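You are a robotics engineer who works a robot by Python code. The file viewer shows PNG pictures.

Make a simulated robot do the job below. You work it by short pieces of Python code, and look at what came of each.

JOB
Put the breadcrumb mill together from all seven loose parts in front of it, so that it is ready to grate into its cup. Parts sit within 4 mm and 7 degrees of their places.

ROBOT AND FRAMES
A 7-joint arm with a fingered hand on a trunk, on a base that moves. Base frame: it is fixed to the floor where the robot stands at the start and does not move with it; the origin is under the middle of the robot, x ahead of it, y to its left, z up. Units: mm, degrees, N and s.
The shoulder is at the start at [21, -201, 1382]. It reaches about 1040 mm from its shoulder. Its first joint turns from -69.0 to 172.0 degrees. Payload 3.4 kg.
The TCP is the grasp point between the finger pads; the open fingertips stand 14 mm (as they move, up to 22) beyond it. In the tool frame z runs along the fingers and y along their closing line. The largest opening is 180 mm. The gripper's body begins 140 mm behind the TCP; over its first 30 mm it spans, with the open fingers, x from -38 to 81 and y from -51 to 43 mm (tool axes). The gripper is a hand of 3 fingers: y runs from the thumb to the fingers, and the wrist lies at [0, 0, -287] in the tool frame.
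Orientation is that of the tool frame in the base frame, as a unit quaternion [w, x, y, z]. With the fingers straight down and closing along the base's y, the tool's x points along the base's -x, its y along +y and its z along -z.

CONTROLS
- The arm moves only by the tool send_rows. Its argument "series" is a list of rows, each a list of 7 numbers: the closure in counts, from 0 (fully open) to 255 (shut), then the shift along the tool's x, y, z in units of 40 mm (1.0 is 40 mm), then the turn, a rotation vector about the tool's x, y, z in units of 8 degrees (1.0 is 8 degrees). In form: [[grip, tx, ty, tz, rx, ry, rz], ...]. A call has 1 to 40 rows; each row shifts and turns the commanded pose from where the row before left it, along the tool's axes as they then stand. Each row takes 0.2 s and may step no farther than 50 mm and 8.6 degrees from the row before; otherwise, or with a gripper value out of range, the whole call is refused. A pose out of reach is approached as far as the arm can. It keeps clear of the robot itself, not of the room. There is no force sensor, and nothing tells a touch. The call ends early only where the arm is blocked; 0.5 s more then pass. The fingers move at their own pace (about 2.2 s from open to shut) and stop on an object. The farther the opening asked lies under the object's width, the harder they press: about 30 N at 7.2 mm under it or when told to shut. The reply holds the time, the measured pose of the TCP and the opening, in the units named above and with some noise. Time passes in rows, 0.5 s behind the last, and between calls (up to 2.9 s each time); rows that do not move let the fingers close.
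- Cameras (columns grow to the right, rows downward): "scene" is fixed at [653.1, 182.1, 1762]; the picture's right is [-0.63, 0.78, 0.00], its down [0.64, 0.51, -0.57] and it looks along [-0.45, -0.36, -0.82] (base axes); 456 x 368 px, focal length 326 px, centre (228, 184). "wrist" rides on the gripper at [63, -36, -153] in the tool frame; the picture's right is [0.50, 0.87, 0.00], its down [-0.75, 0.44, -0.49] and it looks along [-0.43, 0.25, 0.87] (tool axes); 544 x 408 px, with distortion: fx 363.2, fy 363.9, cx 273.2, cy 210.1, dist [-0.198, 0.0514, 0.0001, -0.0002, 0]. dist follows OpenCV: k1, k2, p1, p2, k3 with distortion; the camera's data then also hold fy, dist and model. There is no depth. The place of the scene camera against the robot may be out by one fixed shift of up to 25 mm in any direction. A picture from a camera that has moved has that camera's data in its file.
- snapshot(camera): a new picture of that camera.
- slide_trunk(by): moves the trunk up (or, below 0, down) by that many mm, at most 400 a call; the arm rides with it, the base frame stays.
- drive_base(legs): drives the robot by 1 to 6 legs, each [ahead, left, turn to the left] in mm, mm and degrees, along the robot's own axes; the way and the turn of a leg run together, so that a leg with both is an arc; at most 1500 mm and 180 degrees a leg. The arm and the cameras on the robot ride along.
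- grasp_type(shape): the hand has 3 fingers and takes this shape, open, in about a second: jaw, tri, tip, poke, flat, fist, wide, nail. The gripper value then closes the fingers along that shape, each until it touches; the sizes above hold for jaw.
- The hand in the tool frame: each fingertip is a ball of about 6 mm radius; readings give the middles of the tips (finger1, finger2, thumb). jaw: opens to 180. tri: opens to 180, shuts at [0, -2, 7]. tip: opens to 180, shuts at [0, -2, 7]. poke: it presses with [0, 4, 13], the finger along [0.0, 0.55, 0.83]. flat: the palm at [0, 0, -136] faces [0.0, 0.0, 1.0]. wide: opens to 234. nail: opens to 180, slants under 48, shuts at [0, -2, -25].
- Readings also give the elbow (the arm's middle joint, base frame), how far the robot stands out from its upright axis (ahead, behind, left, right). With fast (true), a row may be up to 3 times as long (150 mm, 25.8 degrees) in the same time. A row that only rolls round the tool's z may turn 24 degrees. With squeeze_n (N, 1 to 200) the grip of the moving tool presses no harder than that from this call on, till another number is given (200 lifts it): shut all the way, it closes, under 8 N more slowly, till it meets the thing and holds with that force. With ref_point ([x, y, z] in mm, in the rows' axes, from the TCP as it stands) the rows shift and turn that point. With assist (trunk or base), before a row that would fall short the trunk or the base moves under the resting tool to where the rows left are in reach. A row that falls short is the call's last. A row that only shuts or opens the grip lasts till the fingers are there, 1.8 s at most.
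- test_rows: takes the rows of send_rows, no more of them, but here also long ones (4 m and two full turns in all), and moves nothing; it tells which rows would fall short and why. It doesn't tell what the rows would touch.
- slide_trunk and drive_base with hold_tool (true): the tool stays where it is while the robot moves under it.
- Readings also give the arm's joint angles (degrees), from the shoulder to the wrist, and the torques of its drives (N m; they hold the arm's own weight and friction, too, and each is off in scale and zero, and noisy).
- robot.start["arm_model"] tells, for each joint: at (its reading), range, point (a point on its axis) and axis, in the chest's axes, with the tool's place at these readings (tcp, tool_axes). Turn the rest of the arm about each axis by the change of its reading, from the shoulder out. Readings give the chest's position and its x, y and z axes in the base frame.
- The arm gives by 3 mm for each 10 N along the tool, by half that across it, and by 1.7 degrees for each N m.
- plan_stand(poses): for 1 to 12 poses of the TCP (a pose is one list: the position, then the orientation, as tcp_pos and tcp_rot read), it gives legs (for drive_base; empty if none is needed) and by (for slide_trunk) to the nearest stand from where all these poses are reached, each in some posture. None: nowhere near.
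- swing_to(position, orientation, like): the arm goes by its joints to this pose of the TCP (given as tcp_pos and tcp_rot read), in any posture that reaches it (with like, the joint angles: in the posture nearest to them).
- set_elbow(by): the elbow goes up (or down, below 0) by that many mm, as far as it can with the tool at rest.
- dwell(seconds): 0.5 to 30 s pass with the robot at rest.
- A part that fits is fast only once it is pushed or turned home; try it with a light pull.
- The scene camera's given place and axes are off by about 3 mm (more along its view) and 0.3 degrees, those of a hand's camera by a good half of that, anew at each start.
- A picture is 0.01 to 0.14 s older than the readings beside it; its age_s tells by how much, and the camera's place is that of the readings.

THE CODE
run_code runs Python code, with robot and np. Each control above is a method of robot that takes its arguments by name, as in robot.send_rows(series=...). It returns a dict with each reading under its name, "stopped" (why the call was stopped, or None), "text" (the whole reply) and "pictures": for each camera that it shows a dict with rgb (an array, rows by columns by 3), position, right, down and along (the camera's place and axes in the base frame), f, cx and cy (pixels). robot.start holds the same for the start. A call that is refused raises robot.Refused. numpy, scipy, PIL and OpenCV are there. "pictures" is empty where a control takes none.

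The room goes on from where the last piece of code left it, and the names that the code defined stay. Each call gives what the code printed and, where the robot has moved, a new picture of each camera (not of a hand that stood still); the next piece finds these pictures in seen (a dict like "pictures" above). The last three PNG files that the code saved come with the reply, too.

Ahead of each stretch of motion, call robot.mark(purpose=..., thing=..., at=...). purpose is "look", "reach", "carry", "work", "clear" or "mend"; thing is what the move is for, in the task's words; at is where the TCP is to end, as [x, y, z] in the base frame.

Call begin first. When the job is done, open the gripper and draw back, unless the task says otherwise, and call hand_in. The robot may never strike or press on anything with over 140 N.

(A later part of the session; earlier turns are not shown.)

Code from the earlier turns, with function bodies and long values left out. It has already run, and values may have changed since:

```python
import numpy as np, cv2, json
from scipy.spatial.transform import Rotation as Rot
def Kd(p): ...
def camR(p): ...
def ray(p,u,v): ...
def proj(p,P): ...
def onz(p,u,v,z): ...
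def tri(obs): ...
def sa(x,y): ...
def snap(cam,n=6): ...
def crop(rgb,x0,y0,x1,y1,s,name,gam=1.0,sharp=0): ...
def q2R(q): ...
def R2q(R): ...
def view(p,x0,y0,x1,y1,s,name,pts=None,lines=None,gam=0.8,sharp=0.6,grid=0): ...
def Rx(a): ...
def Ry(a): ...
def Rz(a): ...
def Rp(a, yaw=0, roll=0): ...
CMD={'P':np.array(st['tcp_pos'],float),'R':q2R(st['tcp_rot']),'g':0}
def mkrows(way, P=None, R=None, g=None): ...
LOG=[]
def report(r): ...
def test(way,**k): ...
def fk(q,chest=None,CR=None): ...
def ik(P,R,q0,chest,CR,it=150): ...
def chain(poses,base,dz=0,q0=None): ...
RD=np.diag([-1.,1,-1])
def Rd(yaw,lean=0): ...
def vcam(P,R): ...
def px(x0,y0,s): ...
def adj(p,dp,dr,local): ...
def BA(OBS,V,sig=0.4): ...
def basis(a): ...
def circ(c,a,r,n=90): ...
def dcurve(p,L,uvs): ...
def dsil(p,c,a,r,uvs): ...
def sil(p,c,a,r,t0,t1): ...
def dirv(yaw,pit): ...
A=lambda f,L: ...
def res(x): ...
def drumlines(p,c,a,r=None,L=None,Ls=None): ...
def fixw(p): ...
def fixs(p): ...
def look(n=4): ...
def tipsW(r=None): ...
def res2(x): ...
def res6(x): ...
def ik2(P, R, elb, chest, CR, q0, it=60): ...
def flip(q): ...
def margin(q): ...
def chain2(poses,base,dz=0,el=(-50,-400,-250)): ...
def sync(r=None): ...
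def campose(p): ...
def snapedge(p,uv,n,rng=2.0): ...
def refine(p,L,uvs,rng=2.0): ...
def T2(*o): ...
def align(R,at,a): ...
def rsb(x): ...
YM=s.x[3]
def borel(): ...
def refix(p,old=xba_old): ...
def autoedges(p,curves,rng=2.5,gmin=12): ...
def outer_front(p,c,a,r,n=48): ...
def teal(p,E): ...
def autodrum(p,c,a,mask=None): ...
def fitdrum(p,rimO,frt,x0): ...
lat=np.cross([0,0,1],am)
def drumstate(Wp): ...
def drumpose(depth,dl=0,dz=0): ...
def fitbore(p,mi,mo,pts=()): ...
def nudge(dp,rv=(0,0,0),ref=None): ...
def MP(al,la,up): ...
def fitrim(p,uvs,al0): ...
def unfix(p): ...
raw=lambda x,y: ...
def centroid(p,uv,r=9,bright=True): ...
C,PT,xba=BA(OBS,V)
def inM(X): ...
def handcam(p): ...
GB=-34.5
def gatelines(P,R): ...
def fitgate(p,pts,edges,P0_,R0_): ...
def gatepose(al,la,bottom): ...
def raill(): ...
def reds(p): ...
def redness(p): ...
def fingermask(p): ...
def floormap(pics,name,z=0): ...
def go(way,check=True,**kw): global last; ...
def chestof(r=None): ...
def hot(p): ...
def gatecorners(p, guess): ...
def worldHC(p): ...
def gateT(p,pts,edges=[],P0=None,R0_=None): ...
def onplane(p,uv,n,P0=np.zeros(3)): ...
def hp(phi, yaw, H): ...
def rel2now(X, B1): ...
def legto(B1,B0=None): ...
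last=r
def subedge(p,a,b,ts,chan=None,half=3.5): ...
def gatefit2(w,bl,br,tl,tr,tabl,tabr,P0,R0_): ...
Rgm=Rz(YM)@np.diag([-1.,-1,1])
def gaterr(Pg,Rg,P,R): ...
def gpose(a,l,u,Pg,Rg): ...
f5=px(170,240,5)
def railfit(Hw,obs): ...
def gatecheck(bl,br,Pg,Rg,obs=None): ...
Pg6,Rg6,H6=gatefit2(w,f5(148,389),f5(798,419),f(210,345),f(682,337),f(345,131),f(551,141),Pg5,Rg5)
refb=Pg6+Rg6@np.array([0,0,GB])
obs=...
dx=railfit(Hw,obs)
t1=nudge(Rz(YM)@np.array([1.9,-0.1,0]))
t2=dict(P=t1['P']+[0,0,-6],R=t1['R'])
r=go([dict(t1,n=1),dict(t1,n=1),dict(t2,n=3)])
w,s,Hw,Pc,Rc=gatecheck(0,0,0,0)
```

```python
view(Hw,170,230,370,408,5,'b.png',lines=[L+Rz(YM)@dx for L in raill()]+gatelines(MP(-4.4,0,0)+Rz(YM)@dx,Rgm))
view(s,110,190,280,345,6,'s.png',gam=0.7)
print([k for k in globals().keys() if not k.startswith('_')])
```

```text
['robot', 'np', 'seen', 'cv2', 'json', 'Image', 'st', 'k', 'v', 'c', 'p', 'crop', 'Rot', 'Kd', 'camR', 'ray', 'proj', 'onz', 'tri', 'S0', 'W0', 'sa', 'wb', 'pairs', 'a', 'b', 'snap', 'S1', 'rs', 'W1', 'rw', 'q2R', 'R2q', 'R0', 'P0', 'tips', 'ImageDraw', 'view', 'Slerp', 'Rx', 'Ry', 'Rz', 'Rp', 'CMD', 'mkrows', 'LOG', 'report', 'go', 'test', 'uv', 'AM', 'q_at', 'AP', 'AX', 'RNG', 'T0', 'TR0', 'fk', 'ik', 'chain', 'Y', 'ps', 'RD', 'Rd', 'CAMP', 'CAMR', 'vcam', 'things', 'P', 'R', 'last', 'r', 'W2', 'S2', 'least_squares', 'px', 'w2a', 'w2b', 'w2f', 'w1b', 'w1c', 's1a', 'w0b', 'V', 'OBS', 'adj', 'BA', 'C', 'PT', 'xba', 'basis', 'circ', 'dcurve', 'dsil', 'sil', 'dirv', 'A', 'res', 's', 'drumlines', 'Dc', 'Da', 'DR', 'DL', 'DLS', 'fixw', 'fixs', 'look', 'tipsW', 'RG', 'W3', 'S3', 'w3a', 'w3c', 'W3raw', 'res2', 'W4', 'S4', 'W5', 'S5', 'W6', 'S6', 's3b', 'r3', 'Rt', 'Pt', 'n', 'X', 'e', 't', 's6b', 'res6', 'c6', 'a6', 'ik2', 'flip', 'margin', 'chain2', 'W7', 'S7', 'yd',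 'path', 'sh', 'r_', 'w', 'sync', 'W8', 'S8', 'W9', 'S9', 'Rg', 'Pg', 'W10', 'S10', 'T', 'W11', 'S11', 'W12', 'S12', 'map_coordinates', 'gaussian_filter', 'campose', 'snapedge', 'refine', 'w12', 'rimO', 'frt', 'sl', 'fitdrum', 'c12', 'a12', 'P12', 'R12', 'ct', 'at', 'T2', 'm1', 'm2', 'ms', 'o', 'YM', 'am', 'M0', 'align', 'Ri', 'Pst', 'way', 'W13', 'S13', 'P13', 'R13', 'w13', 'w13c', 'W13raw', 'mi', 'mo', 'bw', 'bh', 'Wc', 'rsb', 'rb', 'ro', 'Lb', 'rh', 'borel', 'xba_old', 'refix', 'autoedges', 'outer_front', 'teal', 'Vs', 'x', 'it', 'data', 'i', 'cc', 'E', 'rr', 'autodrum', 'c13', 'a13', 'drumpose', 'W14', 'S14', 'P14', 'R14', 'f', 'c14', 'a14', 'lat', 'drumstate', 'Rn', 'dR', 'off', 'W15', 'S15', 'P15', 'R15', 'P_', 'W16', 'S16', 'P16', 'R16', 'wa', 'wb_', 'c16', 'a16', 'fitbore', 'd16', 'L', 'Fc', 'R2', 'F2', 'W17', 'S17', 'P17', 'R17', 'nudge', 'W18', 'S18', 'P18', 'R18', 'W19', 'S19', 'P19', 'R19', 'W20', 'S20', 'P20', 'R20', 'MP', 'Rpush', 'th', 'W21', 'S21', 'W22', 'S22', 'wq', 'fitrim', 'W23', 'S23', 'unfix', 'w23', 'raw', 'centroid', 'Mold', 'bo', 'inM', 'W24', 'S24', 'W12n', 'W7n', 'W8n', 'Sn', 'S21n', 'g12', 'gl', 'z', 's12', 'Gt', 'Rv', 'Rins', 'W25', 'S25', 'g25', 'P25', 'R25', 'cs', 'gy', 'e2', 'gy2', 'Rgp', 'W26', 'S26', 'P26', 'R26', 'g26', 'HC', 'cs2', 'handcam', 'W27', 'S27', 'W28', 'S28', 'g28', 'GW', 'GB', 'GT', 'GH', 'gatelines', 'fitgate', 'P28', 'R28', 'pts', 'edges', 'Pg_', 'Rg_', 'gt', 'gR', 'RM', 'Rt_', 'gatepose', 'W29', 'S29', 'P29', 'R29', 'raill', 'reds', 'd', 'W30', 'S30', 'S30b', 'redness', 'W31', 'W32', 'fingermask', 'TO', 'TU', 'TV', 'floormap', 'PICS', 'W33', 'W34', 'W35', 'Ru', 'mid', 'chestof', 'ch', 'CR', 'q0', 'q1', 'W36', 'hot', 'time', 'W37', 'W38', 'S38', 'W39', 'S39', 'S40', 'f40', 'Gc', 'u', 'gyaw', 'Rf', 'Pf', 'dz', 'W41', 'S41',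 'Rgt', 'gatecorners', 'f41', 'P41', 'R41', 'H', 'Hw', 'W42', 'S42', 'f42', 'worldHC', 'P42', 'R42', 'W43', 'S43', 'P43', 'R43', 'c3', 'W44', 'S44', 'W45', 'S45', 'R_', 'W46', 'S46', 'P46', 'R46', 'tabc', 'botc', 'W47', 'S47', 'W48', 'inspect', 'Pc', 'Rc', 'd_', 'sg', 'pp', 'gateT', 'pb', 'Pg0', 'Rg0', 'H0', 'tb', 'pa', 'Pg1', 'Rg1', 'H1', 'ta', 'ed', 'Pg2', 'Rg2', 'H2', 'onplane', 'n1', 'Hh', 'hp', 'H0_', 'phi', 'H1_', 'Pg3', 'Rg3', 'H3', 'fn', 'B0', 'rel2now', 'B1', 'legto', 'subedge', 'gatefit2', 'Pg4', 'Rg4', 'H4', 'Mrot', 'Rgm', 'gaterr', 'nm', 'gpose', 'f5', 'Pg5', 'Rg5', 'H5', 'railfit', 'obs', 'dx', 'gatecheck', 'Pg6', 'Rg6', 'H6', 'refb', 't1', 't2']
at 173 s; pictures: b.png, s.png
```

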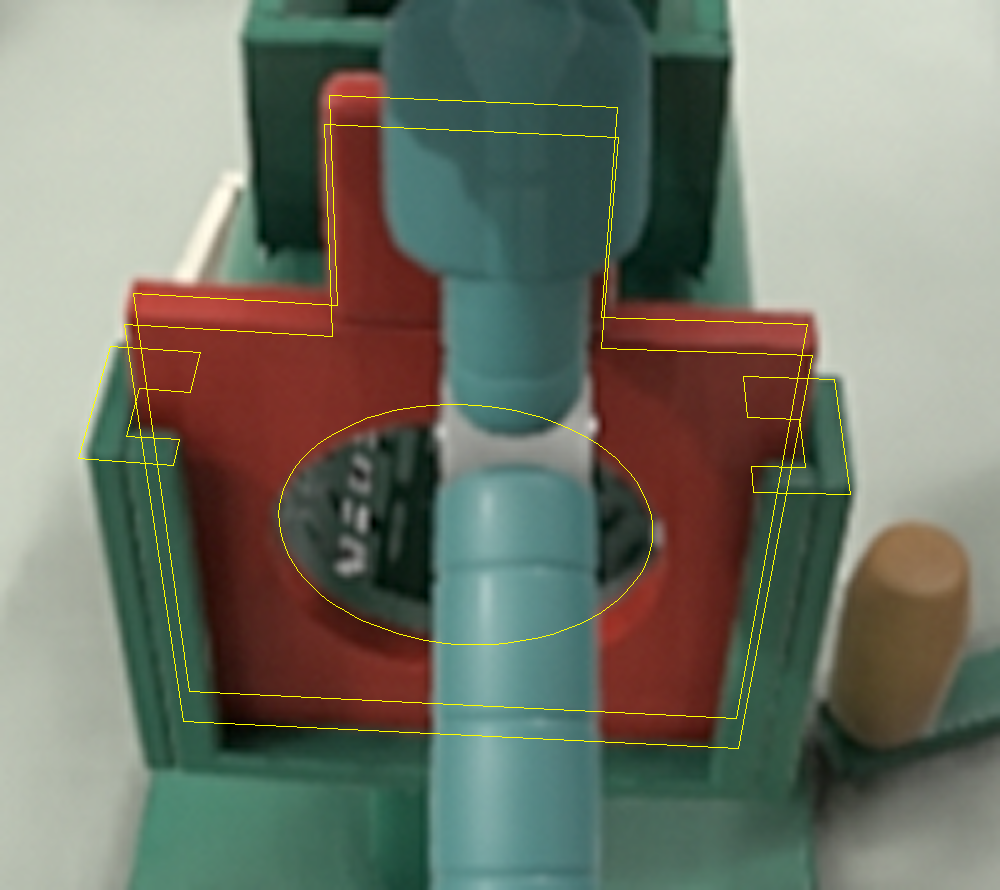

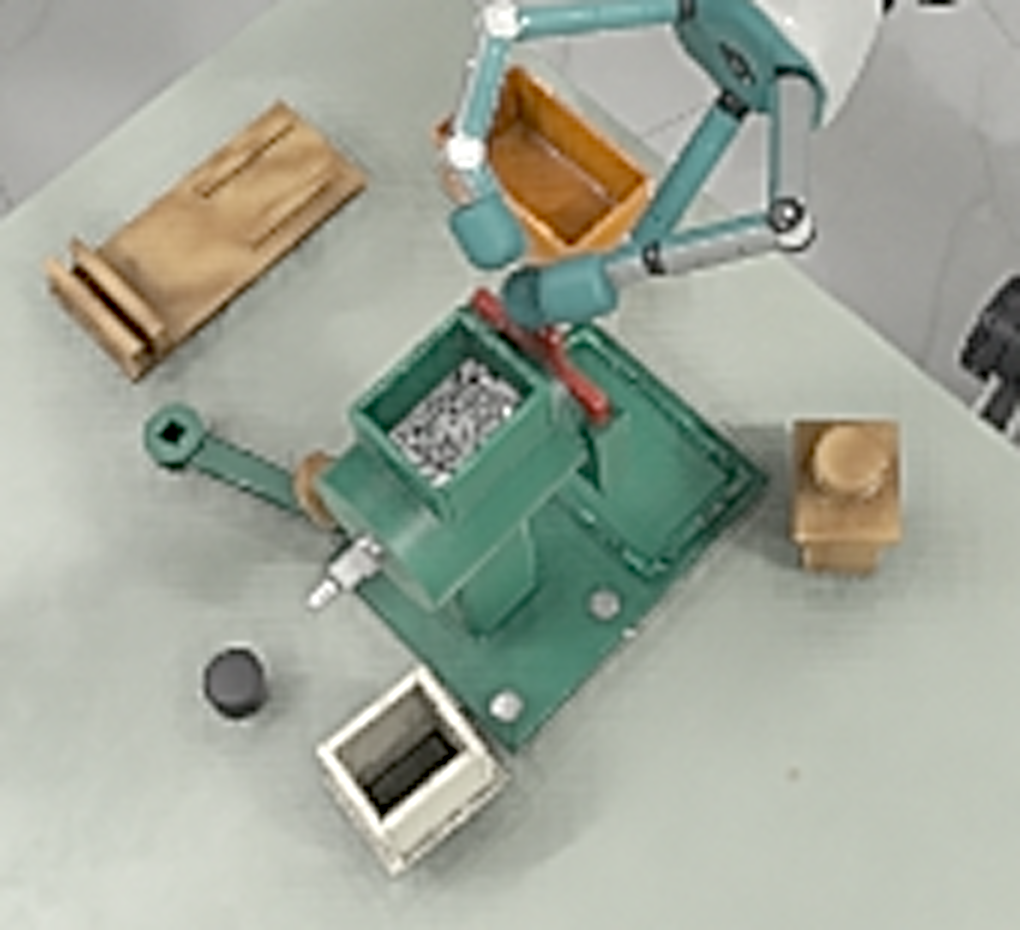

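```python
Wg,Sg=Hw,s
view(s,0,190,110,368,6,'s.png',gam=0.7)
view(Hw,330,0,544,260,4,'w.png',gam=0.7)
print(PT)
print(robot.start.keys())
```

```text
{'boltNR': array([ 467.19, -109.97,  870.5 ]), 'boltNL': array([472.98, -17.85, 870.12]), 'boltFR': array([ 527.44, -113.79,  871.26]), 'crankhole': array([ 540.98, -226.35,  874.89]), 'pushtop': array([377.58,  40.51, 953.52]), 'nuttop': array([ 599.4 , -121.04,  875.67]), 'shafttip': array([ 482.57, -307.88,  895.82]), 'cupNL': array([ 313.72, -124.71,  914.21]), 'cupFL': array([ 366.68, -128.03,  914.28]), 'cupNR': array([ 306.31, -217.79,  912.04]), 'cupFR': array([ 359.8 , -222.18,  912.52]), 'baseNL': array([380.28,   2.75, 866.35]), 'tabR': array([ 505.94, -320.63,  963.95]), 'tabL': array([ 506.1 , -294.59,  963.75]), 'gateR': array([ 505.77, -341.9 ,  936.87]), 'gateL': array([ 504.69, -273.6 ,  937.45]), 'boardNR': array([ 369.61, -341.36,  868.38]), 'chNR': array([ 464.  ,  -87.04, 1067.68]), 'chNL': array([ 465.6 ,  -39.56, 1067.03]), 'chFR': array([ 518.73,  -90.72, 1067.21]), 'railRB': array([ 439.17, -101.04,  971.42]), 'railRT': array([ 439.4 , -101.23, 1029.68]), 'railRTb': array([ 455.22, -102.01, 1029.73]), 'railLT': array([ 445.17,  -21.54, 1028.74]), 'railLTb': array([ 460.72,  -23.35, 1029.19])}
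dict_keys(['stopped', 'text', 'time', 'tcp_pos', 'tcp_rot', 'width', 'shape', 'fingertips', 'joint angles', 'joint torques', 'elbow', 'trunk travel left (down, up)', 'robot x, y, heading', 'stands out', 'chest position', 'chest axes', 'pictures', 'arm_model'])
at 173 s; pictures: s.png, w.png
```

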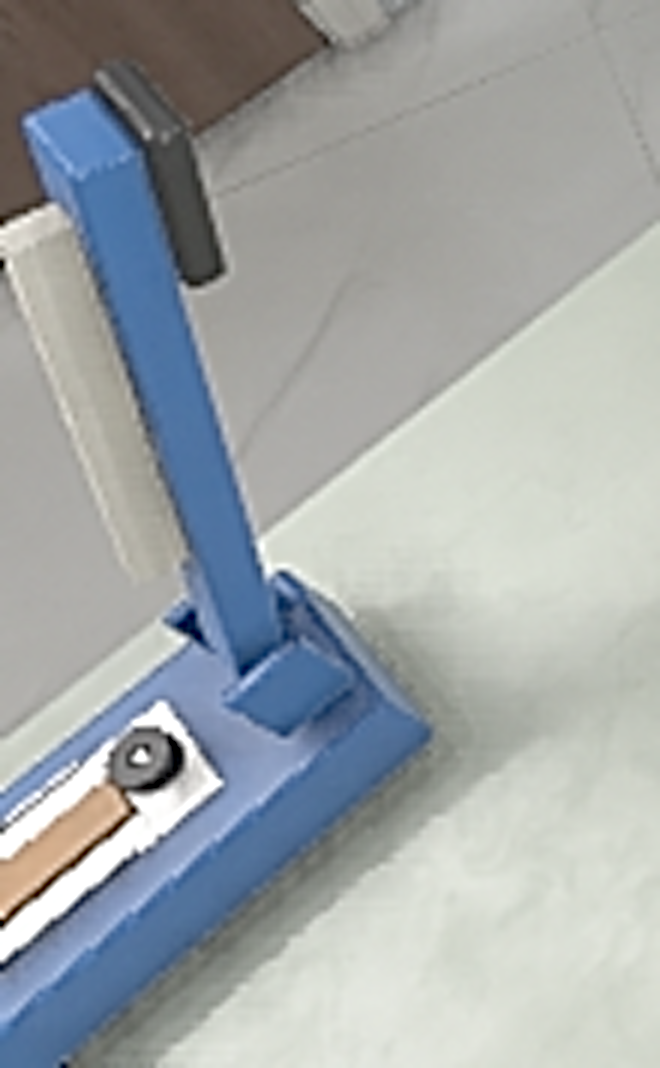

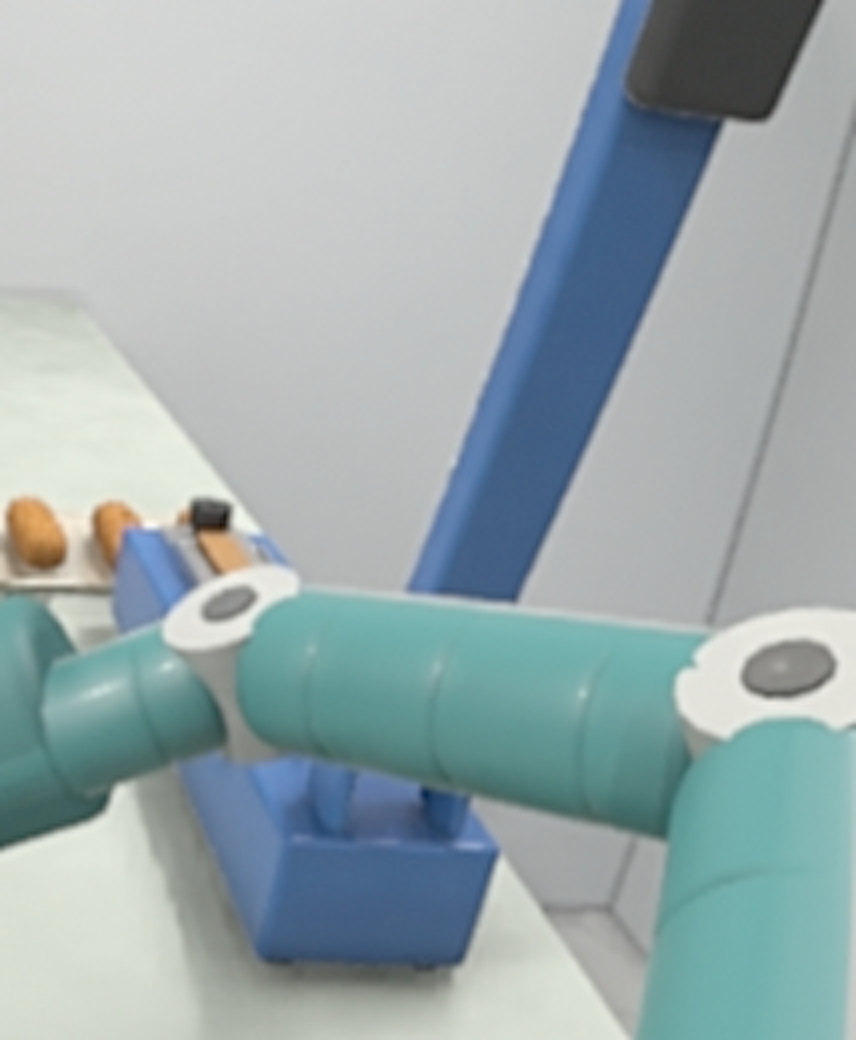

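```python
fs=px(0,190,6);fw=px(330,0,4)
print('grip low left',tri([(s,*fs(212,287)),(Hw,*fw(635,105))]))
Xc=tri([(s,*fs(430,735)),(Hw,*fw(258,955))]);print('base near-left bottom',Xc)
print('top near-left',tri([(s,*fs(372,680)),(Hw,*fw(288,842))]))
print('top near-right',tri([(s,*fs(283,570)),(Hw,*fw(498,848))]))
G=tri([(s,*fs(212,287)),(Hw,*fw(635,105))])[0]
for uv in [(80,180),(135,150),(152,138),(25,125),(0,250),(240,670)]:
    print(uv,onplane(s,fs(*uv),lat,G+lat*0))
f6=px(110,190,6)
for nm,uv,z in [('tray NL in',(735,470),870),('tray FL in',(650,567),870),('plate NL',(768,482),866),('plate FL',(515,750),866),('tray NR',(585,328),870)]:
    print(nm,inM(onz(s,*f6(*uv),z)))
view(s,195,235,245,295,18,'a.png',gam=0.6)
view(s,155,295,200,342,20,'b.png',gam=1.2)
view(s,232,252,268,292,20,'c.png',gam=0.8)
```

```text
grip low left (array([ 669.11, -281.09, 1169.9 ]), [2.1, 2.1])
base near-left bottom (array([ 740.09, -262.93,  867.09]), [1.1, 1.1])
top near-left (array([ 737.01, -266.98,  920.11]), [3.9, 3.9])
top near-right (array([ 733.22, -342.43,  918.54]), [1.7, 1.7])
(80, 180) [ 672.52 -281.31 1241.66]
(135, 150) [ 656.96 -280.31 1239.11]
(152, 138) [ 651.53 -279.96 1239.26]
(25, 125) [ 671.47 -281.24 1271.99]
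(0, 250) [ 699.58 -283.05 1236.35]
(240, 670) [ 761.34 -287.03  969.51]
tray NL in [[ -67.96   46.45 -140.26]]
tray FL in [[  -8.65   48.61 -140.26]]
plate NL [[ -75.19   60.59 -144.26]]
plate FL [[  86.72   59.42 -144.26]]
tray NR [[ -71.46  -54.65 -140.26]]
at 173 s; pictures: a.png, b.png, c.png
```

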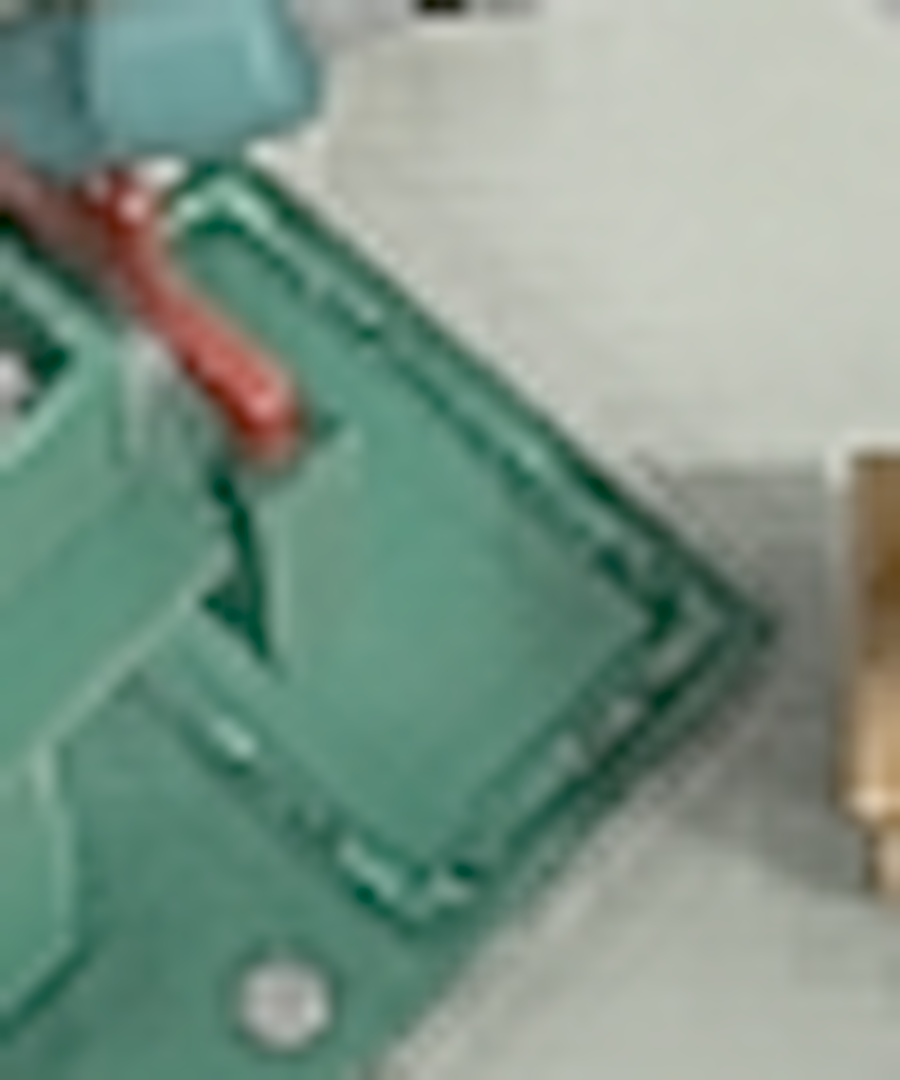

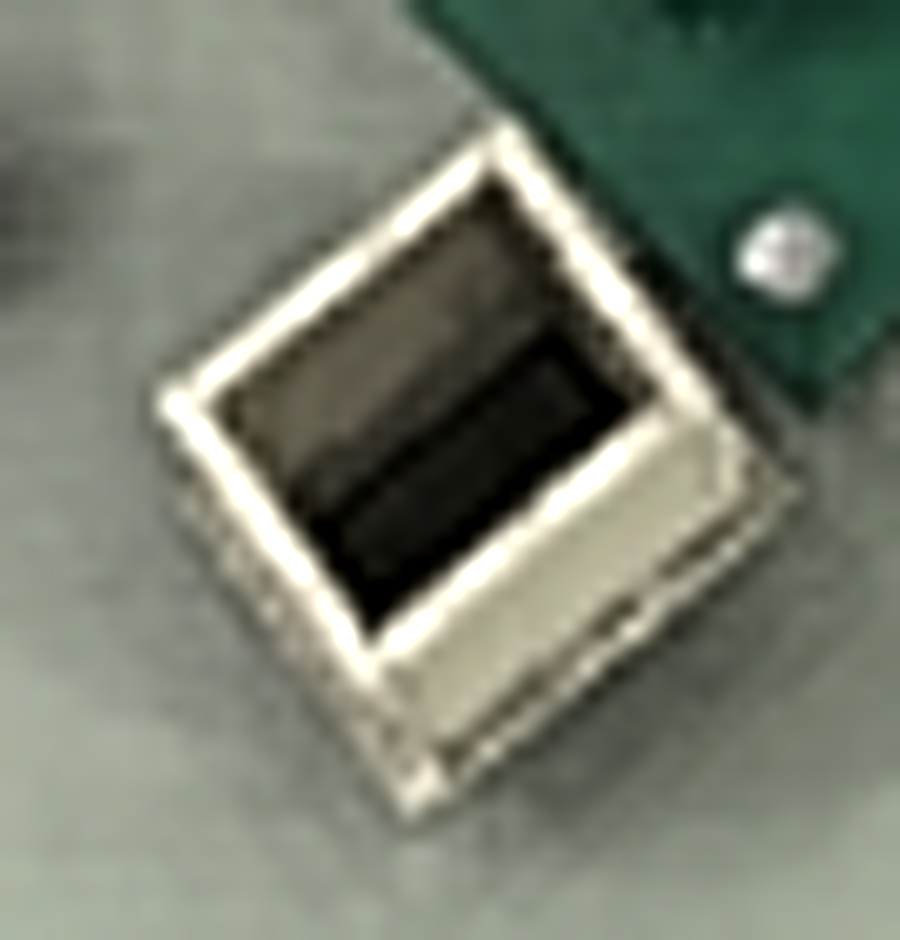

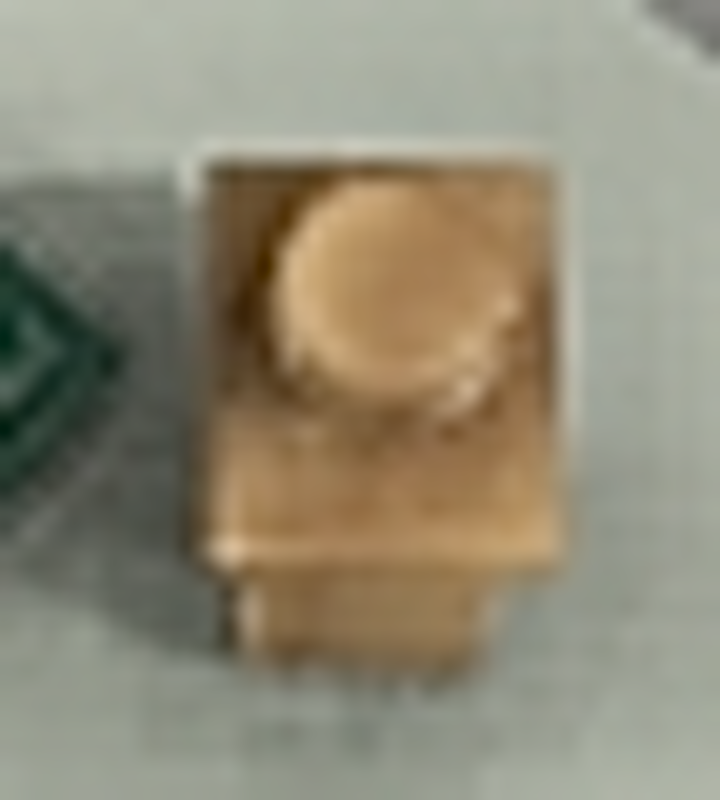

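```python
for r_ in LOG:
    if r_.get('shape')=='jaw': print(r_['time'],r_['width'],r_['fingertips'])
cupC=np.array([336.6,-173.2,913.2]);cupY=-4.25
def Rdown(yaw,lean=0):
    # fingers down, tool y toward yaw (thumb on the robot's side), leaning back by lean
    return Rz(yaw)@Ry(-lean)@Rz(-90)@RD
print(Rdown(0,7))
Rcup=Rdown(cupY,7)
def gofr(r): return 255*(1-(r-6)/90)
pairT=np.array([0,30.6,7.])
Pcup=cupC+dirv(cupY,0)*11+[0,0,-9]-Rcup@pairT
print(Pcup)
P1=CMD['P']+Rz(YM)@np.array([-60,-5,8])
way=[dict(P=P1,R=CMD['R']),dict(P=Pcup+Rcup@np.array([0,0,-95]),R=Rcup,w=8.4)]
print(test(way))
rows,poses=mkrows(way);print(len(rows))
ch,CR=chestof();q=np.array(last['joint angles'])
for P,R,g in poses:
    q,e,pts=ik2(P,R,np.array(last['elbow']),ch,CR,q);print(P.round(),q.round(),round(e),pts[3].round())
```

```text
2.5 179.9 [[83.0, 47.6, 7.4], [-83.1, 48.7, 6.7], [0.2, -96.1, 7.6]]
5.4 94.8 [[45.8, 26.4, 6.4], [-47.5, 26.9, 6.3], [-0.4, -53.7, 6.8]]
6.8 83.9 [[42.1, 23.4, 7.1], [-42.7, 24.4, 6.7], [-0.1, -48.6, 6.7]]
8.3 55.4 [[18.9, 10.6, 5.2], [-32.0, 18.2, 7.2], [0.7, -33.5, 6.0]]
10.2 55.8 [[21.2, 11.1, 5.4], [-33.7, 17.1, 7.1], [0.7, -33.5, 6.0]]
12.5 49.3 [[27.3, 15.1, 7.2], [-27.3, 15.9, 8.5], [0.4, -30.8, 7.9]]
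14.7 80.6 [[41.5, 22.9, 7.5], [-40.0, 22.8, 8.4], [-0.5, -47.0, 7.6]]
23.9 74.4 [[37.7, 22.3, 7.0], [-36.6, 21.8, 6.8], [0.2, -43.6, 7.2]]
25.6 74.4 [[37.7, 22.3, 7.0], [-36.6, 21.8, 6.8], [0.2, -43.6, 7.2]]
26.9 52.8 [[25.4, 16.0, 6.6], [-26.9, 15.9, 6.9], [0.8, -29.6, 5.2]]
28.8 52.3 [[25.4, 16.0, 6.6], [-27.6, 15.9, 6.6], [0.8, -29.6, 5.2]]
31.9 51.9 [[24.7, 15.9, 6.5], [-27.6, 15.9, 6.6], [0.6, -27.4, 4.8]]
33.8 52.2 [[24.7, 15.9, 6.5], [-27.6, 15.9, 6.6], [0.6, -27.4, 4.8]]
35.7 52.2 [[25.9, 15.3, 5.9], [-25.3, 16.0, 5.9], [-0.3, -29.3, 5.8]]
37.4 51.9 [[25.9, 15.3, 5.9], [-24.7, 15.9, 4.3], [-0.1, -28.9, 6.3]]
39.5 51.9 [[25.6, 15.9, 6.1], [-25.2, 16.4, 6.4], [-0.1, -28.9, 6.3]]
40.3 51.9 [[25.6, 15.9, 6.1], [-25.2, 16.4, 6.4], [-0.1, -28.9, 6.3]]
41.4 51.9 [[25.6, 15.9, 6.1], [-25.2, 16.4, 6.4], [-0.1, -28.9, 6.3]]
43.0 51.9 [[25.6, 15.9, 6.1], [-25.2, 16.4, 6.4], [-0.1, -28.9, 6.3]]
46.5 37.6 [[22.4, 13.1, 8.4], [-22.1, 13.4, 7.1], [0.2, -26.1, 6.6]]
48.5 37.6 [[22.4, 13.1, 8.4], [-22.1, 13.4, 7.1], [-0.4, -25.3, 6.4]]
50.2 38.3 [[22.4, 13.1, 8.4], [-22.1, 13.4, 7.1], [-0.4, -25.3, 6.4]]
51.4 37.4 [[22.4, 13.1, 8.4], [-22.1, 13.4, 7.1], [0.3, -24.1, 7.4]]
56.5 34.3 [[19.2, 11.9, 6.5], [-20.7, 11.9, 6.7], [0.3, -24.1, 7.4]]
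58.6 30.3 [[18.9, 10.5, 6.6], [-18.5, 10.6, 7.8], [-0.2, -22.5, 7.3]]
60.8 2.7 [[3.9, 3.2, 7.1], [-9.2, 5.7, 5.9], [0.6, -3.3, 5.5]]
63.0 3.3 [[3.1, 3.0, 8.0], [-9.2, 5.7, 5.9], [-0.4, -1.7, 5.1]]
66.7 0.0 [[-15.2, 2.8, 2.3], [-1.6, -11.5, 3.7], [0.1, 6.4, 4.4]]
72.5 179.9 [[83.4, 47.7, 8.6], [-83.5, 47.8, 7.2], [0.4, -96.3, 7.1]]
74.3 179.9 [[83.4, 47.7, 8.6], [-83.5, 47.8, 7.2], [0.4, -96.3, 7.1]]
77.3 179.9 [[83.4, 47.7, 8.6], [-83.5, 47.8, 7.2], [0.4, -96.3, 7.1]]
80.5 179.9 [[83.4, 47.7, 8.6], [-83.5, 47.8, 7.2], [0.4, -96.3, 7.1]]
84.7 179.9 [[83.4, 47.7, 8.6], [-83.5, 47.8, 7.2], [0.4, -96.3, 7.1]]
88.3 179.9 [[83.1, 47.5, 7.1], [-83.5, 47.8, 7.2], [0.4, -96.3, 7.1]]
96.1 179.9 [[83.1, 47.5, 7.1], [-83.5, 47.8, 7.2], [0.4, -96.3, 7.1]]
101.3 179.9 [[83.1, 47.5, 7.1], [-83.5, 47.8, 7.2], [0.4, -96.3, 7.1]]
105.6 179.9 [[83.1, 47.5, 7.1], [-83.5, 47.8, 7.2], [0.4, -96.3, 7.1]]
117.8 179.9 [[83.1, 47.5, 7.1], [-83.5, 47.8, 7.2], [0.4, -96.3, 7.1]]
126.2 100.9 [[49.0, 27.8, 7.7], [-48.9, 28.1, 8.4], [0.8, -57.1, 6.7]]
130.0 97.9 [[48.1, 27.9, 8.0], [-48.0, 27.5, 7.0], [0.1, -55.3, 6.6]]
131.5 88.0 [[41.9, 25.4, 7.3], [-43.8, 26.3, 7.0], [-0.5, -51.5, 7.1]]
133.2 76.6 [[41.6, 25.0, 6.1], [-39.8, 22.3, 5.9], [0.2, -41.8, 7.3]]
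134.7 61.5 [[31.1, 18.3, 6.6], [-31.0, 17.9, 6.9], [0.1, -38.2, 6.4]]
135.8 66.8 [[34.0, 19.6, 6.7], [-34.3, 20.1, 7.3], [-0.1, -39.7, 6.6]]
[[-0.    0.99  0.12]
 [ 1.    0.    0.  ]
 [-0.    0.12 -0.99]]
[ 316.43 -171.7   907.42]
every row is in reach
fingertips at the last pose, as now bent (base frame): [[308.0, -160.0, 1027.0], [307.0, -182.0, 1027.0], [287.0, -169.0, 1024.0]]
18
[ 438.  -67. 1100.] [  -7.   45.  -40.  124.  -64.  -54. -148.] 0 [ -77. -333. 1095.]
[ 408.  -68. 1104.] [ -11.   48.  -41.  127.  -67.  -57. -146.] 0 [ -92. -346. 1108.]
[ 402.  -74. 1097.] [ -18.   49.  -32.  130.  -63.  -48. -153.] 0 [-121. -357. 1124.]
[ 395.  -81. 1091.] [ -25.   49.  -23.  132.  -56.  -38. -164.] 0 [-149. -361. 1135.]
[ 389.  -87. 1085.] [-31.  48. -16. 135. -43. -31. 178.] 0 [-174. -357. 1139.]
[ 382.  -94. 1078.] [-34.  46.  -9. 139. -22. -30. 153.] 0 [-192. -349. 1138.]
[ 376. -100. 1072.] [-35.  42.  -3. 144.   3. -35. 124.] 0 [-202. -335. 1128.]
[ 369. -106. 1065.] [-33.  38.   4. 147.  23. -45. 102.] 0 [-202. -317. 1111.]
[ 363. -113. 1059.] [-29.  36.   9. 148.  35. -56.  89.] 0 [-189. -307. 1097.]
[ 356. -119. 1053.] [-25.  35.  12. 148.  42. -66.  80.] 0 [-170. -304. 1087.]
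[ 350. -126. 1046.] [-21.  35.  13. 148.  47. -75.  74.] 0 [-148. -305. 1081.]
[ 344. -132. 1040.] [-17.  36.  13. 147.  49. -84.  69.] 0 [-124. -308. 1079.]
[ 337. -139. 1034.] [-12.  37.  11. 146.  51. -92.  65.] 0 [-100. -313. 1079.]
[ 331. -145. 1027.] [ -8.  38.   8. 145.  52. -98.  62.] 0 [ -77. -317. 1081.]
[ 324. -152. 1021.] [  -4.   39.    5.  143.   52. -105.   58.] 0 [ -55. -320. 1084.]
[ 318. -158. 1014.] [  -0.   40.    1.  142.   51. -111.   55.] 0 [ -35. -321. 1087.]
[ 311. -164. 1008.] [   3.   40.   -4.  141.   49. -116.   51.] 0 [ -17. -320. 1089.]
[ 305. -171. 1002.] [   6.   40.   -9.  140.   47. -121.   47.] 0 [  -2. -318. 1090.]
at 173 s; pictures: scene, wrist
```

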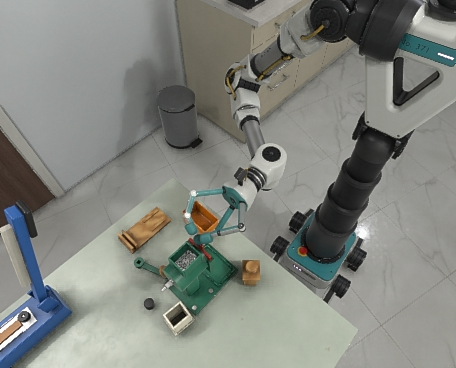

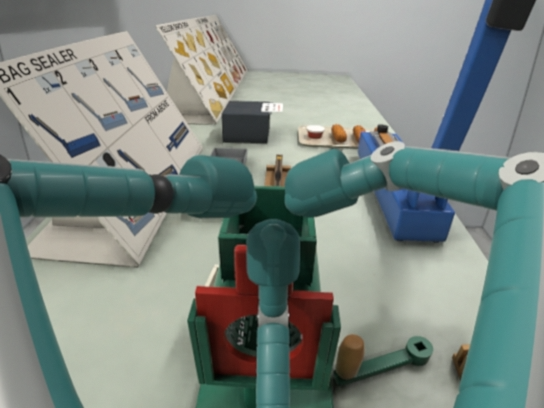

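```python
def Rdown(yaw,lean=0,a=30):
    return Rz(yaw)@Ry(-lean)@Rz(a)@RD
Rcup=Rdown(cupY,7)
fwdT=np.array([-np.cos(np.radians(30)),-0.5,0])   # tool direction away from finger 1
print(Rcup@fwdT)
pairT=fwdT*30.6+[0,0,7]
Pcup=cupC+dirv(cupY,0)*11+[0,0,-9]-Rcup@pairT
print(Pcup)
def simq(way,el=None,q=None,base=None):
    rows,poses=mkrows(way)
    ch,CR=chestof();q=np.array(last['joint angles']) if q is None else q
    e0=np.array(last['elbow']);el=e0 if el is None else np.array(el,float)
    for i,(P,R,g) in enumerate(poses):
        q,e,pts=ik2(P,R,e0+(el-e0)*min(1,(i+1)/8),ch,CR,q);print(P.round(),q.round(),round(e),pts[3].round(),'wr',pts[5].round())
    return q
P1=CMD['P']+Rz(YM)@np.array([-45,-3,4])
Rm=CMD['R']@Rz(40)
way=[dict(P=P1,R=CMD['R']@Rz(8),n=1),dict(P=Pcup+Rcup@np.array([0,0,-85]),R=Rcup,w=8.4)]
print(test(way))
q_=simq(way,[-30,-400,1200])
```

```text
[ 0.99 -0.07  0.12]
[ 316.43 -171.7   907.42]
would fall short: row 15, 16, 17 (row 15: joint 2, 6 at its end (1 is at the shoulder); short by 5.0 mm and 4.0 degrees; another posture of the arm reaches the last pose; with assist the robot looks for a place from which the rows are in reach)
fingertips at the last pose, as now bent (base frame): [[291.0, -170.0, 1014.0], [310.0, -160.0, 1017.0], [309.0, -184.0, 1017.0]]
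[ 423.  -67. 1100.] [  -7.   48.  -44.  125.  -65.  -58. -137.] 0 [ -74. -347. 1109.] wr [ 136.  -58. 1108.]
[ 416.  -73. 1093.] [  -2.   49.  -51.  127.  -60.  -68. -135.] 0 [ -52. -347. 1109.] wr [ 132.  -40. 1118.]
[ 409.  -80. 1086.] [   4.   49.  -58.  130.  -55.  -78. -132.] 0 [ -31. -344. 1108.] wr [ 130.  -25. 1130.]
[ 401.  -86. 1079.] [   9.   48.  -63.  132.  -49.  -87. -128.] 0 [  -9. -340. 1108.] wr [ 131.  -12. 1143.]
[ 394.  -93. 1073.] [  13.   47.  -67.  134.  -43.  -95. -124.] 0 [  13. -336. 1110.] wr [ 135.   -2. 1159.]
[ 387.  -99. 1066.] [  18.   47.  -71.  136.  -37. -103. -118.] 0 [  34. -333. 1115.] wr [ 142.    4. 1175.]
[ 379. -106. 1059.] [  23.   47.  -74.  138.  -28. -109. -110.] 0 [  54. -333. 1124.] wr [ 150.    7. 1191.]
[ 372. -112. 1052.] [  28.   48.  -76.  140.  -19. -114. -102.] 0 [  72. -337. 1138.] wr [ 161.    6. 1207.]
[ 365. -119. 1046.] [  29.   49.  -74.  141.  -10. -116.  -95.] 0 [  79. -339. 1144.] wr [ 173.    1. 1223.]
[ 357. -125. 1039.] [  30.   50.  -71.  143.   -1. -117.  -88.] 0 [  82. -345. 1152.] wr [ 186.   -8. 1237.]
[ 350. -132. 1032.] [  31.   51.  -67.  144.    9. -117.  -82.] 0 [  80. -352. 1161.] wr [ 200.  -21. 1250.]
[ 343. -138. 1026.] [  30.   53.  -61.  145.   18. -116.  -76.] 0 [  75. -362. 1170.] wr [ 214.  -37. 1261.]
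[ 335. -145. 1019.] [  28.   55.  -55.  145.   27. -114.  -71.] 0 [  65. -372. 1177.] wr [ 227.  -58. 1270.]
[ 328. -151. 1012.] [  25.   57.  -48.  145.   35. -111.  -67.] 0 [  52. -382. 1183.] wr [ 240.  -81. 1276.]
[ 321. -158. 1005.] [  21.   59.  -40.  144.   43. -108.  -64.] 0 [  37. -390. 1188.] wr [ 252. -108. 1280.]
[ 313. -164.  999.] [  16.   60.  -31.  142.   50. -104.  -62.] 0 [  19. -398. 1191.] wr [ 263. -137. 1280.]
[ 306. -171.  992.] [  10.   61.  -23.  140.   57. -101.  -61.] 0 [   1. -404. 1193.] wr [ 271. -168. 1277.]
at 173 s; pictures: scene, wrist
```

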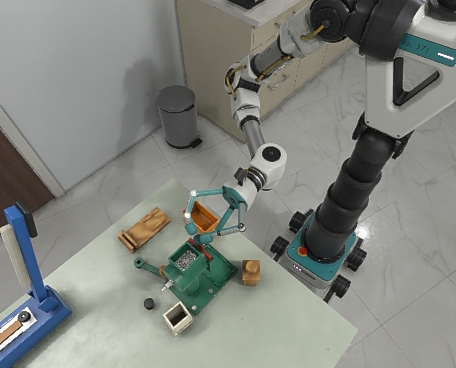

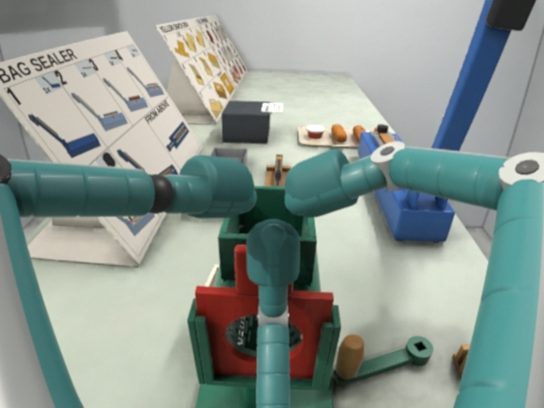

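```python
def handpts(rs,nail=False):
    if np.isscalar(rs): rs=[rs]*3
    out=[]
    for az,r in zip((30,150,270),rs):
        u=np.array([np.cos(np.radians(az)),np.sin(np.radians(az)),0]);Z=np.array([0,0,1.])
        rp=72+0.2*r
        K=[(r,7),(r+0.4*(rp-r),-25),(rp,-72),(30,-140)] if not nail else [(r,-25),(r+38,-35),(86,-78),(30,-140)]
        K=[u*a+Z*b for a,b in K]
        for j,(a,b) in enumerate(zip(K[:-1],K[1:])):
            for t in np.linspace(0,1,7): out.append(np.r_[a+(b-a)*t,(7 if t==0 else 10) if j==0 else 9])
    for z in (-150,-175): 
        for az in range(0,360,30): out.append([35*np.cos(np.radians(az)),35*np.sin(np.radians(az)),z,10])
    for z in(-215,-250,-287): out.append([0,0,z,58])
    out.append([63,-36,-160,24]);out.append([50,-29,-175,24])
    return np.array(out)
def boxM(a0,a1,l0,l1,u0,u1): return (MP((a0+a1)/2,(l0+l1)/2,(u0+u1)/2),Rz(YM),np.array([a1-a0,l1-l0,u1-u0])/2)
def boxW(c,yaw,h): return (np.array(c,float),Rz(yaw),np.array(h,float))
OB=dict(rails=boxM(-11.3,5,-39.7,39.7,-39,19.3),gate=boxM(-7.8,-1,-35,35,-35,35.5),tab=boxM(-7.8,-1,-14,14,35,62.5),barrel=boxM(0,86,-34,34,-34,34),chute=boxM(12,67,-24,24,20,57),
 post=boxM(20,70,-15,15,-144,-30),plate=boxM(-76,87,-60,60,-150,-140),shaft=boxM(86,118,-6,6,-6,6),table=boxW([1200,-85,760],-4.2,[917,355,100]),
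 cup=boxW([336.6,-173.2,886.6],-4.25,[26.7,47,26.6]),pusher=boxW([377.6,40.5,907],35,[27,24,47]),hopper=boxW([600,-20,890],0,[32,30,32]),
 handle=boxW([520,-145,890],0,[11,11,30]),board=boxW([461,-290,875],-4,[76,36,15]),
 sealer=boxW([930,-318,890],-4.2,[195,40,30]),lever=(np.array([712,-300,1090.]),Rz(-4.2)@Ry(-19.5),np.array([32,22,170.])),card=boxW([900,190,1005],0,[215,105,145]))
def clear(P,R,rs,nail=False,skip=(),extra=None):
    hp_=handpts(rs,nail) if extra is None else np.vstack([handpts(rs,nail),extra]);X=P+hp_[:,:3]@R.T;out={}
    for k,(c,Rb,h) in OB.items():
        if k in skip: continue
        d=np.abs((X-c)@Rb)-h;dist=np.linalg.norm(np.maximum(d,0),axis=1)+np.minimum(d.max(1),0)-hp_[:,3]
        out[k]=dist.min()
    return out
def pathclear(way,nail=False,skip=(),rs=None,extra=None):
    rows,poses=mkrows(way);best={}
    for i,(P,R,g) in enumerate(poses):
        for k,v in clear(P,R,6+90*(1-g/255) if rs is None else rs,nail,skip,extra).items():
            if k not in best or v<best[k][0]: best[k]=(round(v),i)
    return {k:v for k,v in sorted(best.items(),key=lambda kv:kv[1][0])[:5]}
print(np.degrees(Rot.from_matrix(CMD['R'].T@Rdown(-4.5,88.3,150)).as_rotvec()))
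Ppre=Pcup+Rcup@np.array([0,0,-75])
def bez(ps,t):
    ps=[np.array(p,float) for p in ps]
    while len(ps)>1: ps=[a+(b-a)*t for a,b in zip(ps[:-1],ps[1:])]
    return ps[0]
for bump in (0,15,30,45):
  for a1 in (30,270):
    way=[]
    for t in np.linspace(0,1,23)[1:]:
        P=bez([CMD['P'],CMD['P']+[-70,-30,0],[375,-200,1020],Ppre],t)
        way.append(dict(P=P,R=Rdown(-4.4+bump*np.sin(np.pi*t),88.3+(7-88.3)*t**1.3,150+(a1-150)*t),n=1))
    try: print(bump,a1,robot.test_rows(series=mkrows(way)[0])['text'].split('\n')[0],pathclear(way,True))
    except Exception as e: print(bump,a1,e)
```

```text
[-2.48  1.22  1.77]
0 30 would fall short: row 11, 12, 13, 14, 15, 16, 17, 18, 19, 21 (row 11: joint 4 at its end (1 is at the shoulder); short by 4.0 mm and 3.0 degrees; another posture of the arm reaches the last pose; with assist the robot looks for a place from which the rows are in reach) {'tab': (4, 0), 'gate': (13, 0), 'rails': (16, 0), 'barrel': (20, 0), 'chute': (25, 0)}
0 270 would fall short: row 10, 11, 12, 13, 14, 15, 16, 17, 18, 19, 20, 21, 22 (row 10: joint 3, 4, 7 at its end (1 is at the shoulder); short by 7.0 mm and 4.0 degrees; another posture of the arm reaches the last pose; with assist the robot looks for a place from which the rows are in reach) {'tab': (4, 0), 'gate': (13, 0), 'rails': (16, 0), 'barrel': (21, 0), 'chute': (25, 0)}
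15 30 every row is in reach {'tab': (4, 0), 'gate': (13, 0), 'rails': (16, 0), 'barrel': (21, 0), 'chute': (25, 0)}
15 270 would fall short: row 9, 10, 11, 12, 13, 14, 15, 16, 17, 18, 19, 20, 21, 22 (row 9: joint 3, 7 at its end (1 is at the shoulder); short by 3.0 mm and 2.0 degrees; another posture of the arm reaches the last pose; with assist the robot looks for a place from which the rows are in reach) {'tab': (4, 0), 'gate': (13, 0), 'rails': (16, 0), 'barrel': (20, 0), 'chute': (25, 0)}
30 30 every row is in reach {'tab': (4, 0), 'gate': (13, 0), 'rails': (17, 0), 'barrel': (21, 0), 'chute': (25, 0)}
30 270 would fall short: row 19, 20, 21, 22 (row 19: joint 2, 7 at its end (1 is at the shoulder); short by 10.0 mm and 6.0 degrees; another posture of the arm reaches the last pose; with assist the robot looks for a place from which the rows are in reach) {'tab': (4, 0), 'gate': (12, 0), 'rails': (16, 0), 'barrel': (20, 0), 'chute': (25, 0)}
45 30 every row is in reach {'tab': (4, 0), 'gate': (13, 0), 'rails': (17, 0), 'barrel': (21, 0), 'chute': (25, 0)}
45 270 every row is in reach {'tab': (4, 0), 'gate': (12, 0), 'rails': (16, 0), 'barrel': (20, 0), 'chute': (25, 0)}
at 173 s; pictures: scene, wrist
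```

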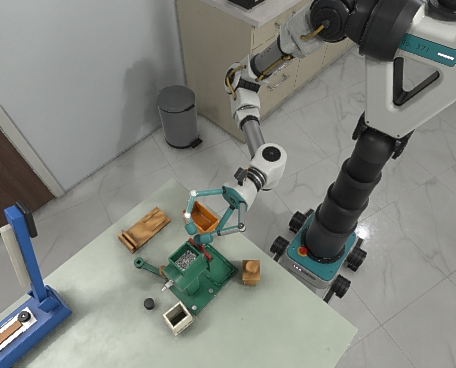

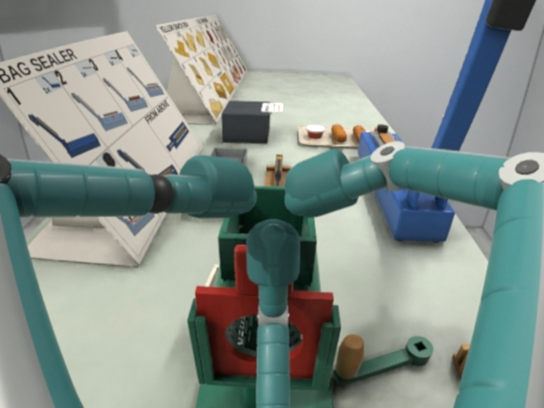

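```python
P1=CMD['P']+Rz(YM)@np.array([-22,0,2])
way=[dict(P=P1,R=CMD['R'],n=1)]
for t in np.linspace(0,1,22)[1:]:
    P=bez([P1,P1+[-55,-30,0],[375,-200,1020],Ppre],t)
    way.append(dict(P=P,R=Rdown(-4.25+24*np.sin(np.pi*t),88.3+(7-88.3)*t**1.2,150-120*t),n=1))
rows,_=mkrows(way);print(np.linalg.norm(np.array(rows)[:,4:],axis=1).max()*8)
print(pathclear(way,True));print(sorted(clear(Ppre,Rcup,96).items(),key=lambda kv:kv[1])[:4])
robot.mark(purpose='reach',thing='cup',at=[float(x) for x in Pcup])
r=go(way)
if r is not None and not r['stopped']:
    r=robot.grasp_type(shape='jaw');last=r;CMD['g']=0;report(r)
    w,s=look(4);Wc1,Sc1=w,s
    cupl=[np.array([cupC+Rz(cupY)@np.array([a*26.7,b*47,0]) for a,b in[(1,1),(1,-1),(-1,-1),(-1,1),(1,1)]])]
    view(w,0,0,544,408,2,'w.png',lines=cupl)
```

```text
10.351353639242086
{'tab': (17, 0), 'gate': (24, 0), 'rails': (27, 0), 'barrel': (32, 0), 'chute': (37, 0)}
[('rails', np.float64(68.7117577988474)), ('cup', np.float64(69.61945842959288)), ('gate', np.float64(72.21215537925809)), ('barrel', np.float64(80.02051583761903))]
Traceback (most recent call last):
  File "code119", line 9, in <module>
    r=go(way)
  File "code67", line 10, in go
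    r=_go(way,**kw)
  File "code5", line 36, in go
    r=robot.send_rows(series=rows[i:i+40],**kw)
Refused: row 17 steps farther than a row can; nothing moved
at 173 s; pictures: scene, wrist
```

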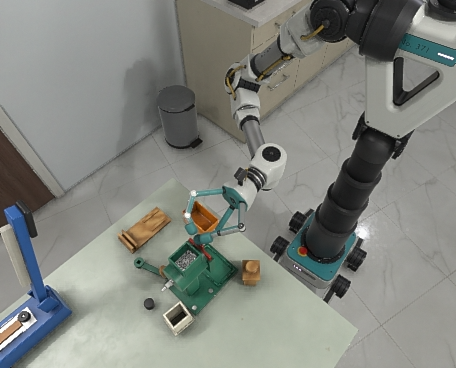

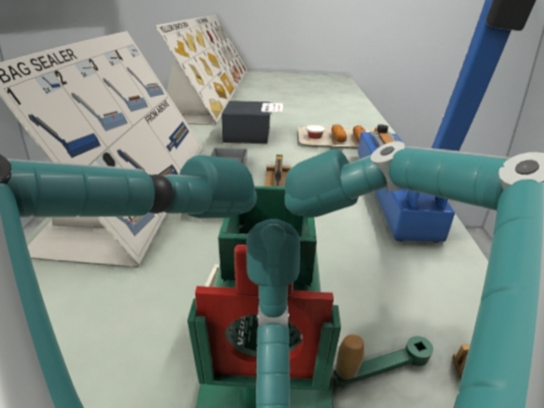

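```python
def curve(fun,v=42,w=8.2,g=None,N=400):
    # sample a pose curve fun(t)->(P,R) into even rows
    ts=np.linspace(0,1,N+1);ps=[fun(t) for t in ts]
    c=[max(np.linalg.norm(b[0]-a[0])/v,np.degrees(np.linalg.norm(Rot.from_matrix(a[1].T@b[1]).as_rotvec()))/w) for a,b in zip(ps[:-1],ps[1:])]
    c=np.r_[0,np.cumsum(c)];n=int(np.ceil(c[-1]));out=[]
    for x in np.linspace(0,c[-1],n+1)[1:]:
        t=float(np.interp(x,c,ts));P,R=fun(t);d=dict(P=P,R=R,n=1)
        if g is not None: d['g']=g(t) if callable(g) else g
        out.append(d)
    return out
way=[dict(P=P1,R=CMD['R'],n=1)]+curve(lambda t:(bez([P1,P1+[-55,-30,0],[375,-200,1020],Ppre],t),Rdown(-4.25+24*np.sin(np.pi*t),88.3+(7-88.3)*t**1.2,150-120*t)),w=7.9)
rows,_=mkrows(way);print(len(rows),(np.linalg.norm(np.array(rows)[:,4:],axis=1)*8).round(1))
if np.linalg.norm(rows[1][4:])*8>8.5: way[0]['R']=Rdown(-4.25,88.3,150)
r=go(way)
if r is not None and not r['stopped']:
    r=robot.grasp_type(shape='jaw');last=r;CMD['g']=0;report(r)
    w,s=look(4);Wc1,Sc1=w,s
    cupl=[np.array([cupC+Rz(cupY)@np.array([a*26.7,b*47,0]) for a,b in[(1,1),(1,-1),(-1,-1),(-1,1),(1,1)]])]
    view(w,0,0,544,408,2,'w.png',lines=cupl)
```

```text
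22 [0.  8.6 7.8 7.8 7.8 7.8 7.8 7.8 7.8 7.8 7.8 7.8 7.8 7.8 7.8 7.8 7.8 7.8 7.8 7.8 7.8 7.8]
t 178.3 stopped None | tcp [ 305.1 -171.2  981.7] err [-2.22 -0.18 -0.16] roterr [ 0.14 -0.05 -0.15] w 13.8
 tips [[12.9, 6.7, -25.0], [-11.5, 6.2, -24.6], [0.0, -12.9, -24.7]] 
 q [-40.8, 135.2, -1.1, 140.6, 58.3, -33.2, -25.0] tau [12.42, 8.38, 6.02, -0.02, -0.52, 0.17, 0.06] elbow [139.5, -340.5, 1562.0] base [-104.1, 124.7, 1.7] chest [-95.9, 117.6, 1379.0]
t 179.2 stopped None | tcp [ 305.6 -171.3  981.4] err [-1.72 -0.28 -0.46] roterr [ 0.13 -0.05 -0.04] w 176.5
 tips [[81.9, 47.8, 6.6], [-81.7, 48.1, 7.2], [0.6, -91.5, 8.5]] 
 q [-40.9, 135.4, -1.1, 140.5, 58.4, -33.0, -25.1] tau [13.42, 8.68, 5.82, -0.03, -0.64, 0.09, 0.1] elbow [138.9, -339.5, 1563.0] base [-104.2, 124.7, 1.7] chest [-95.8, 117.5, 1379.0]
at 179 s; pictures: scene, wrist, w.png
```

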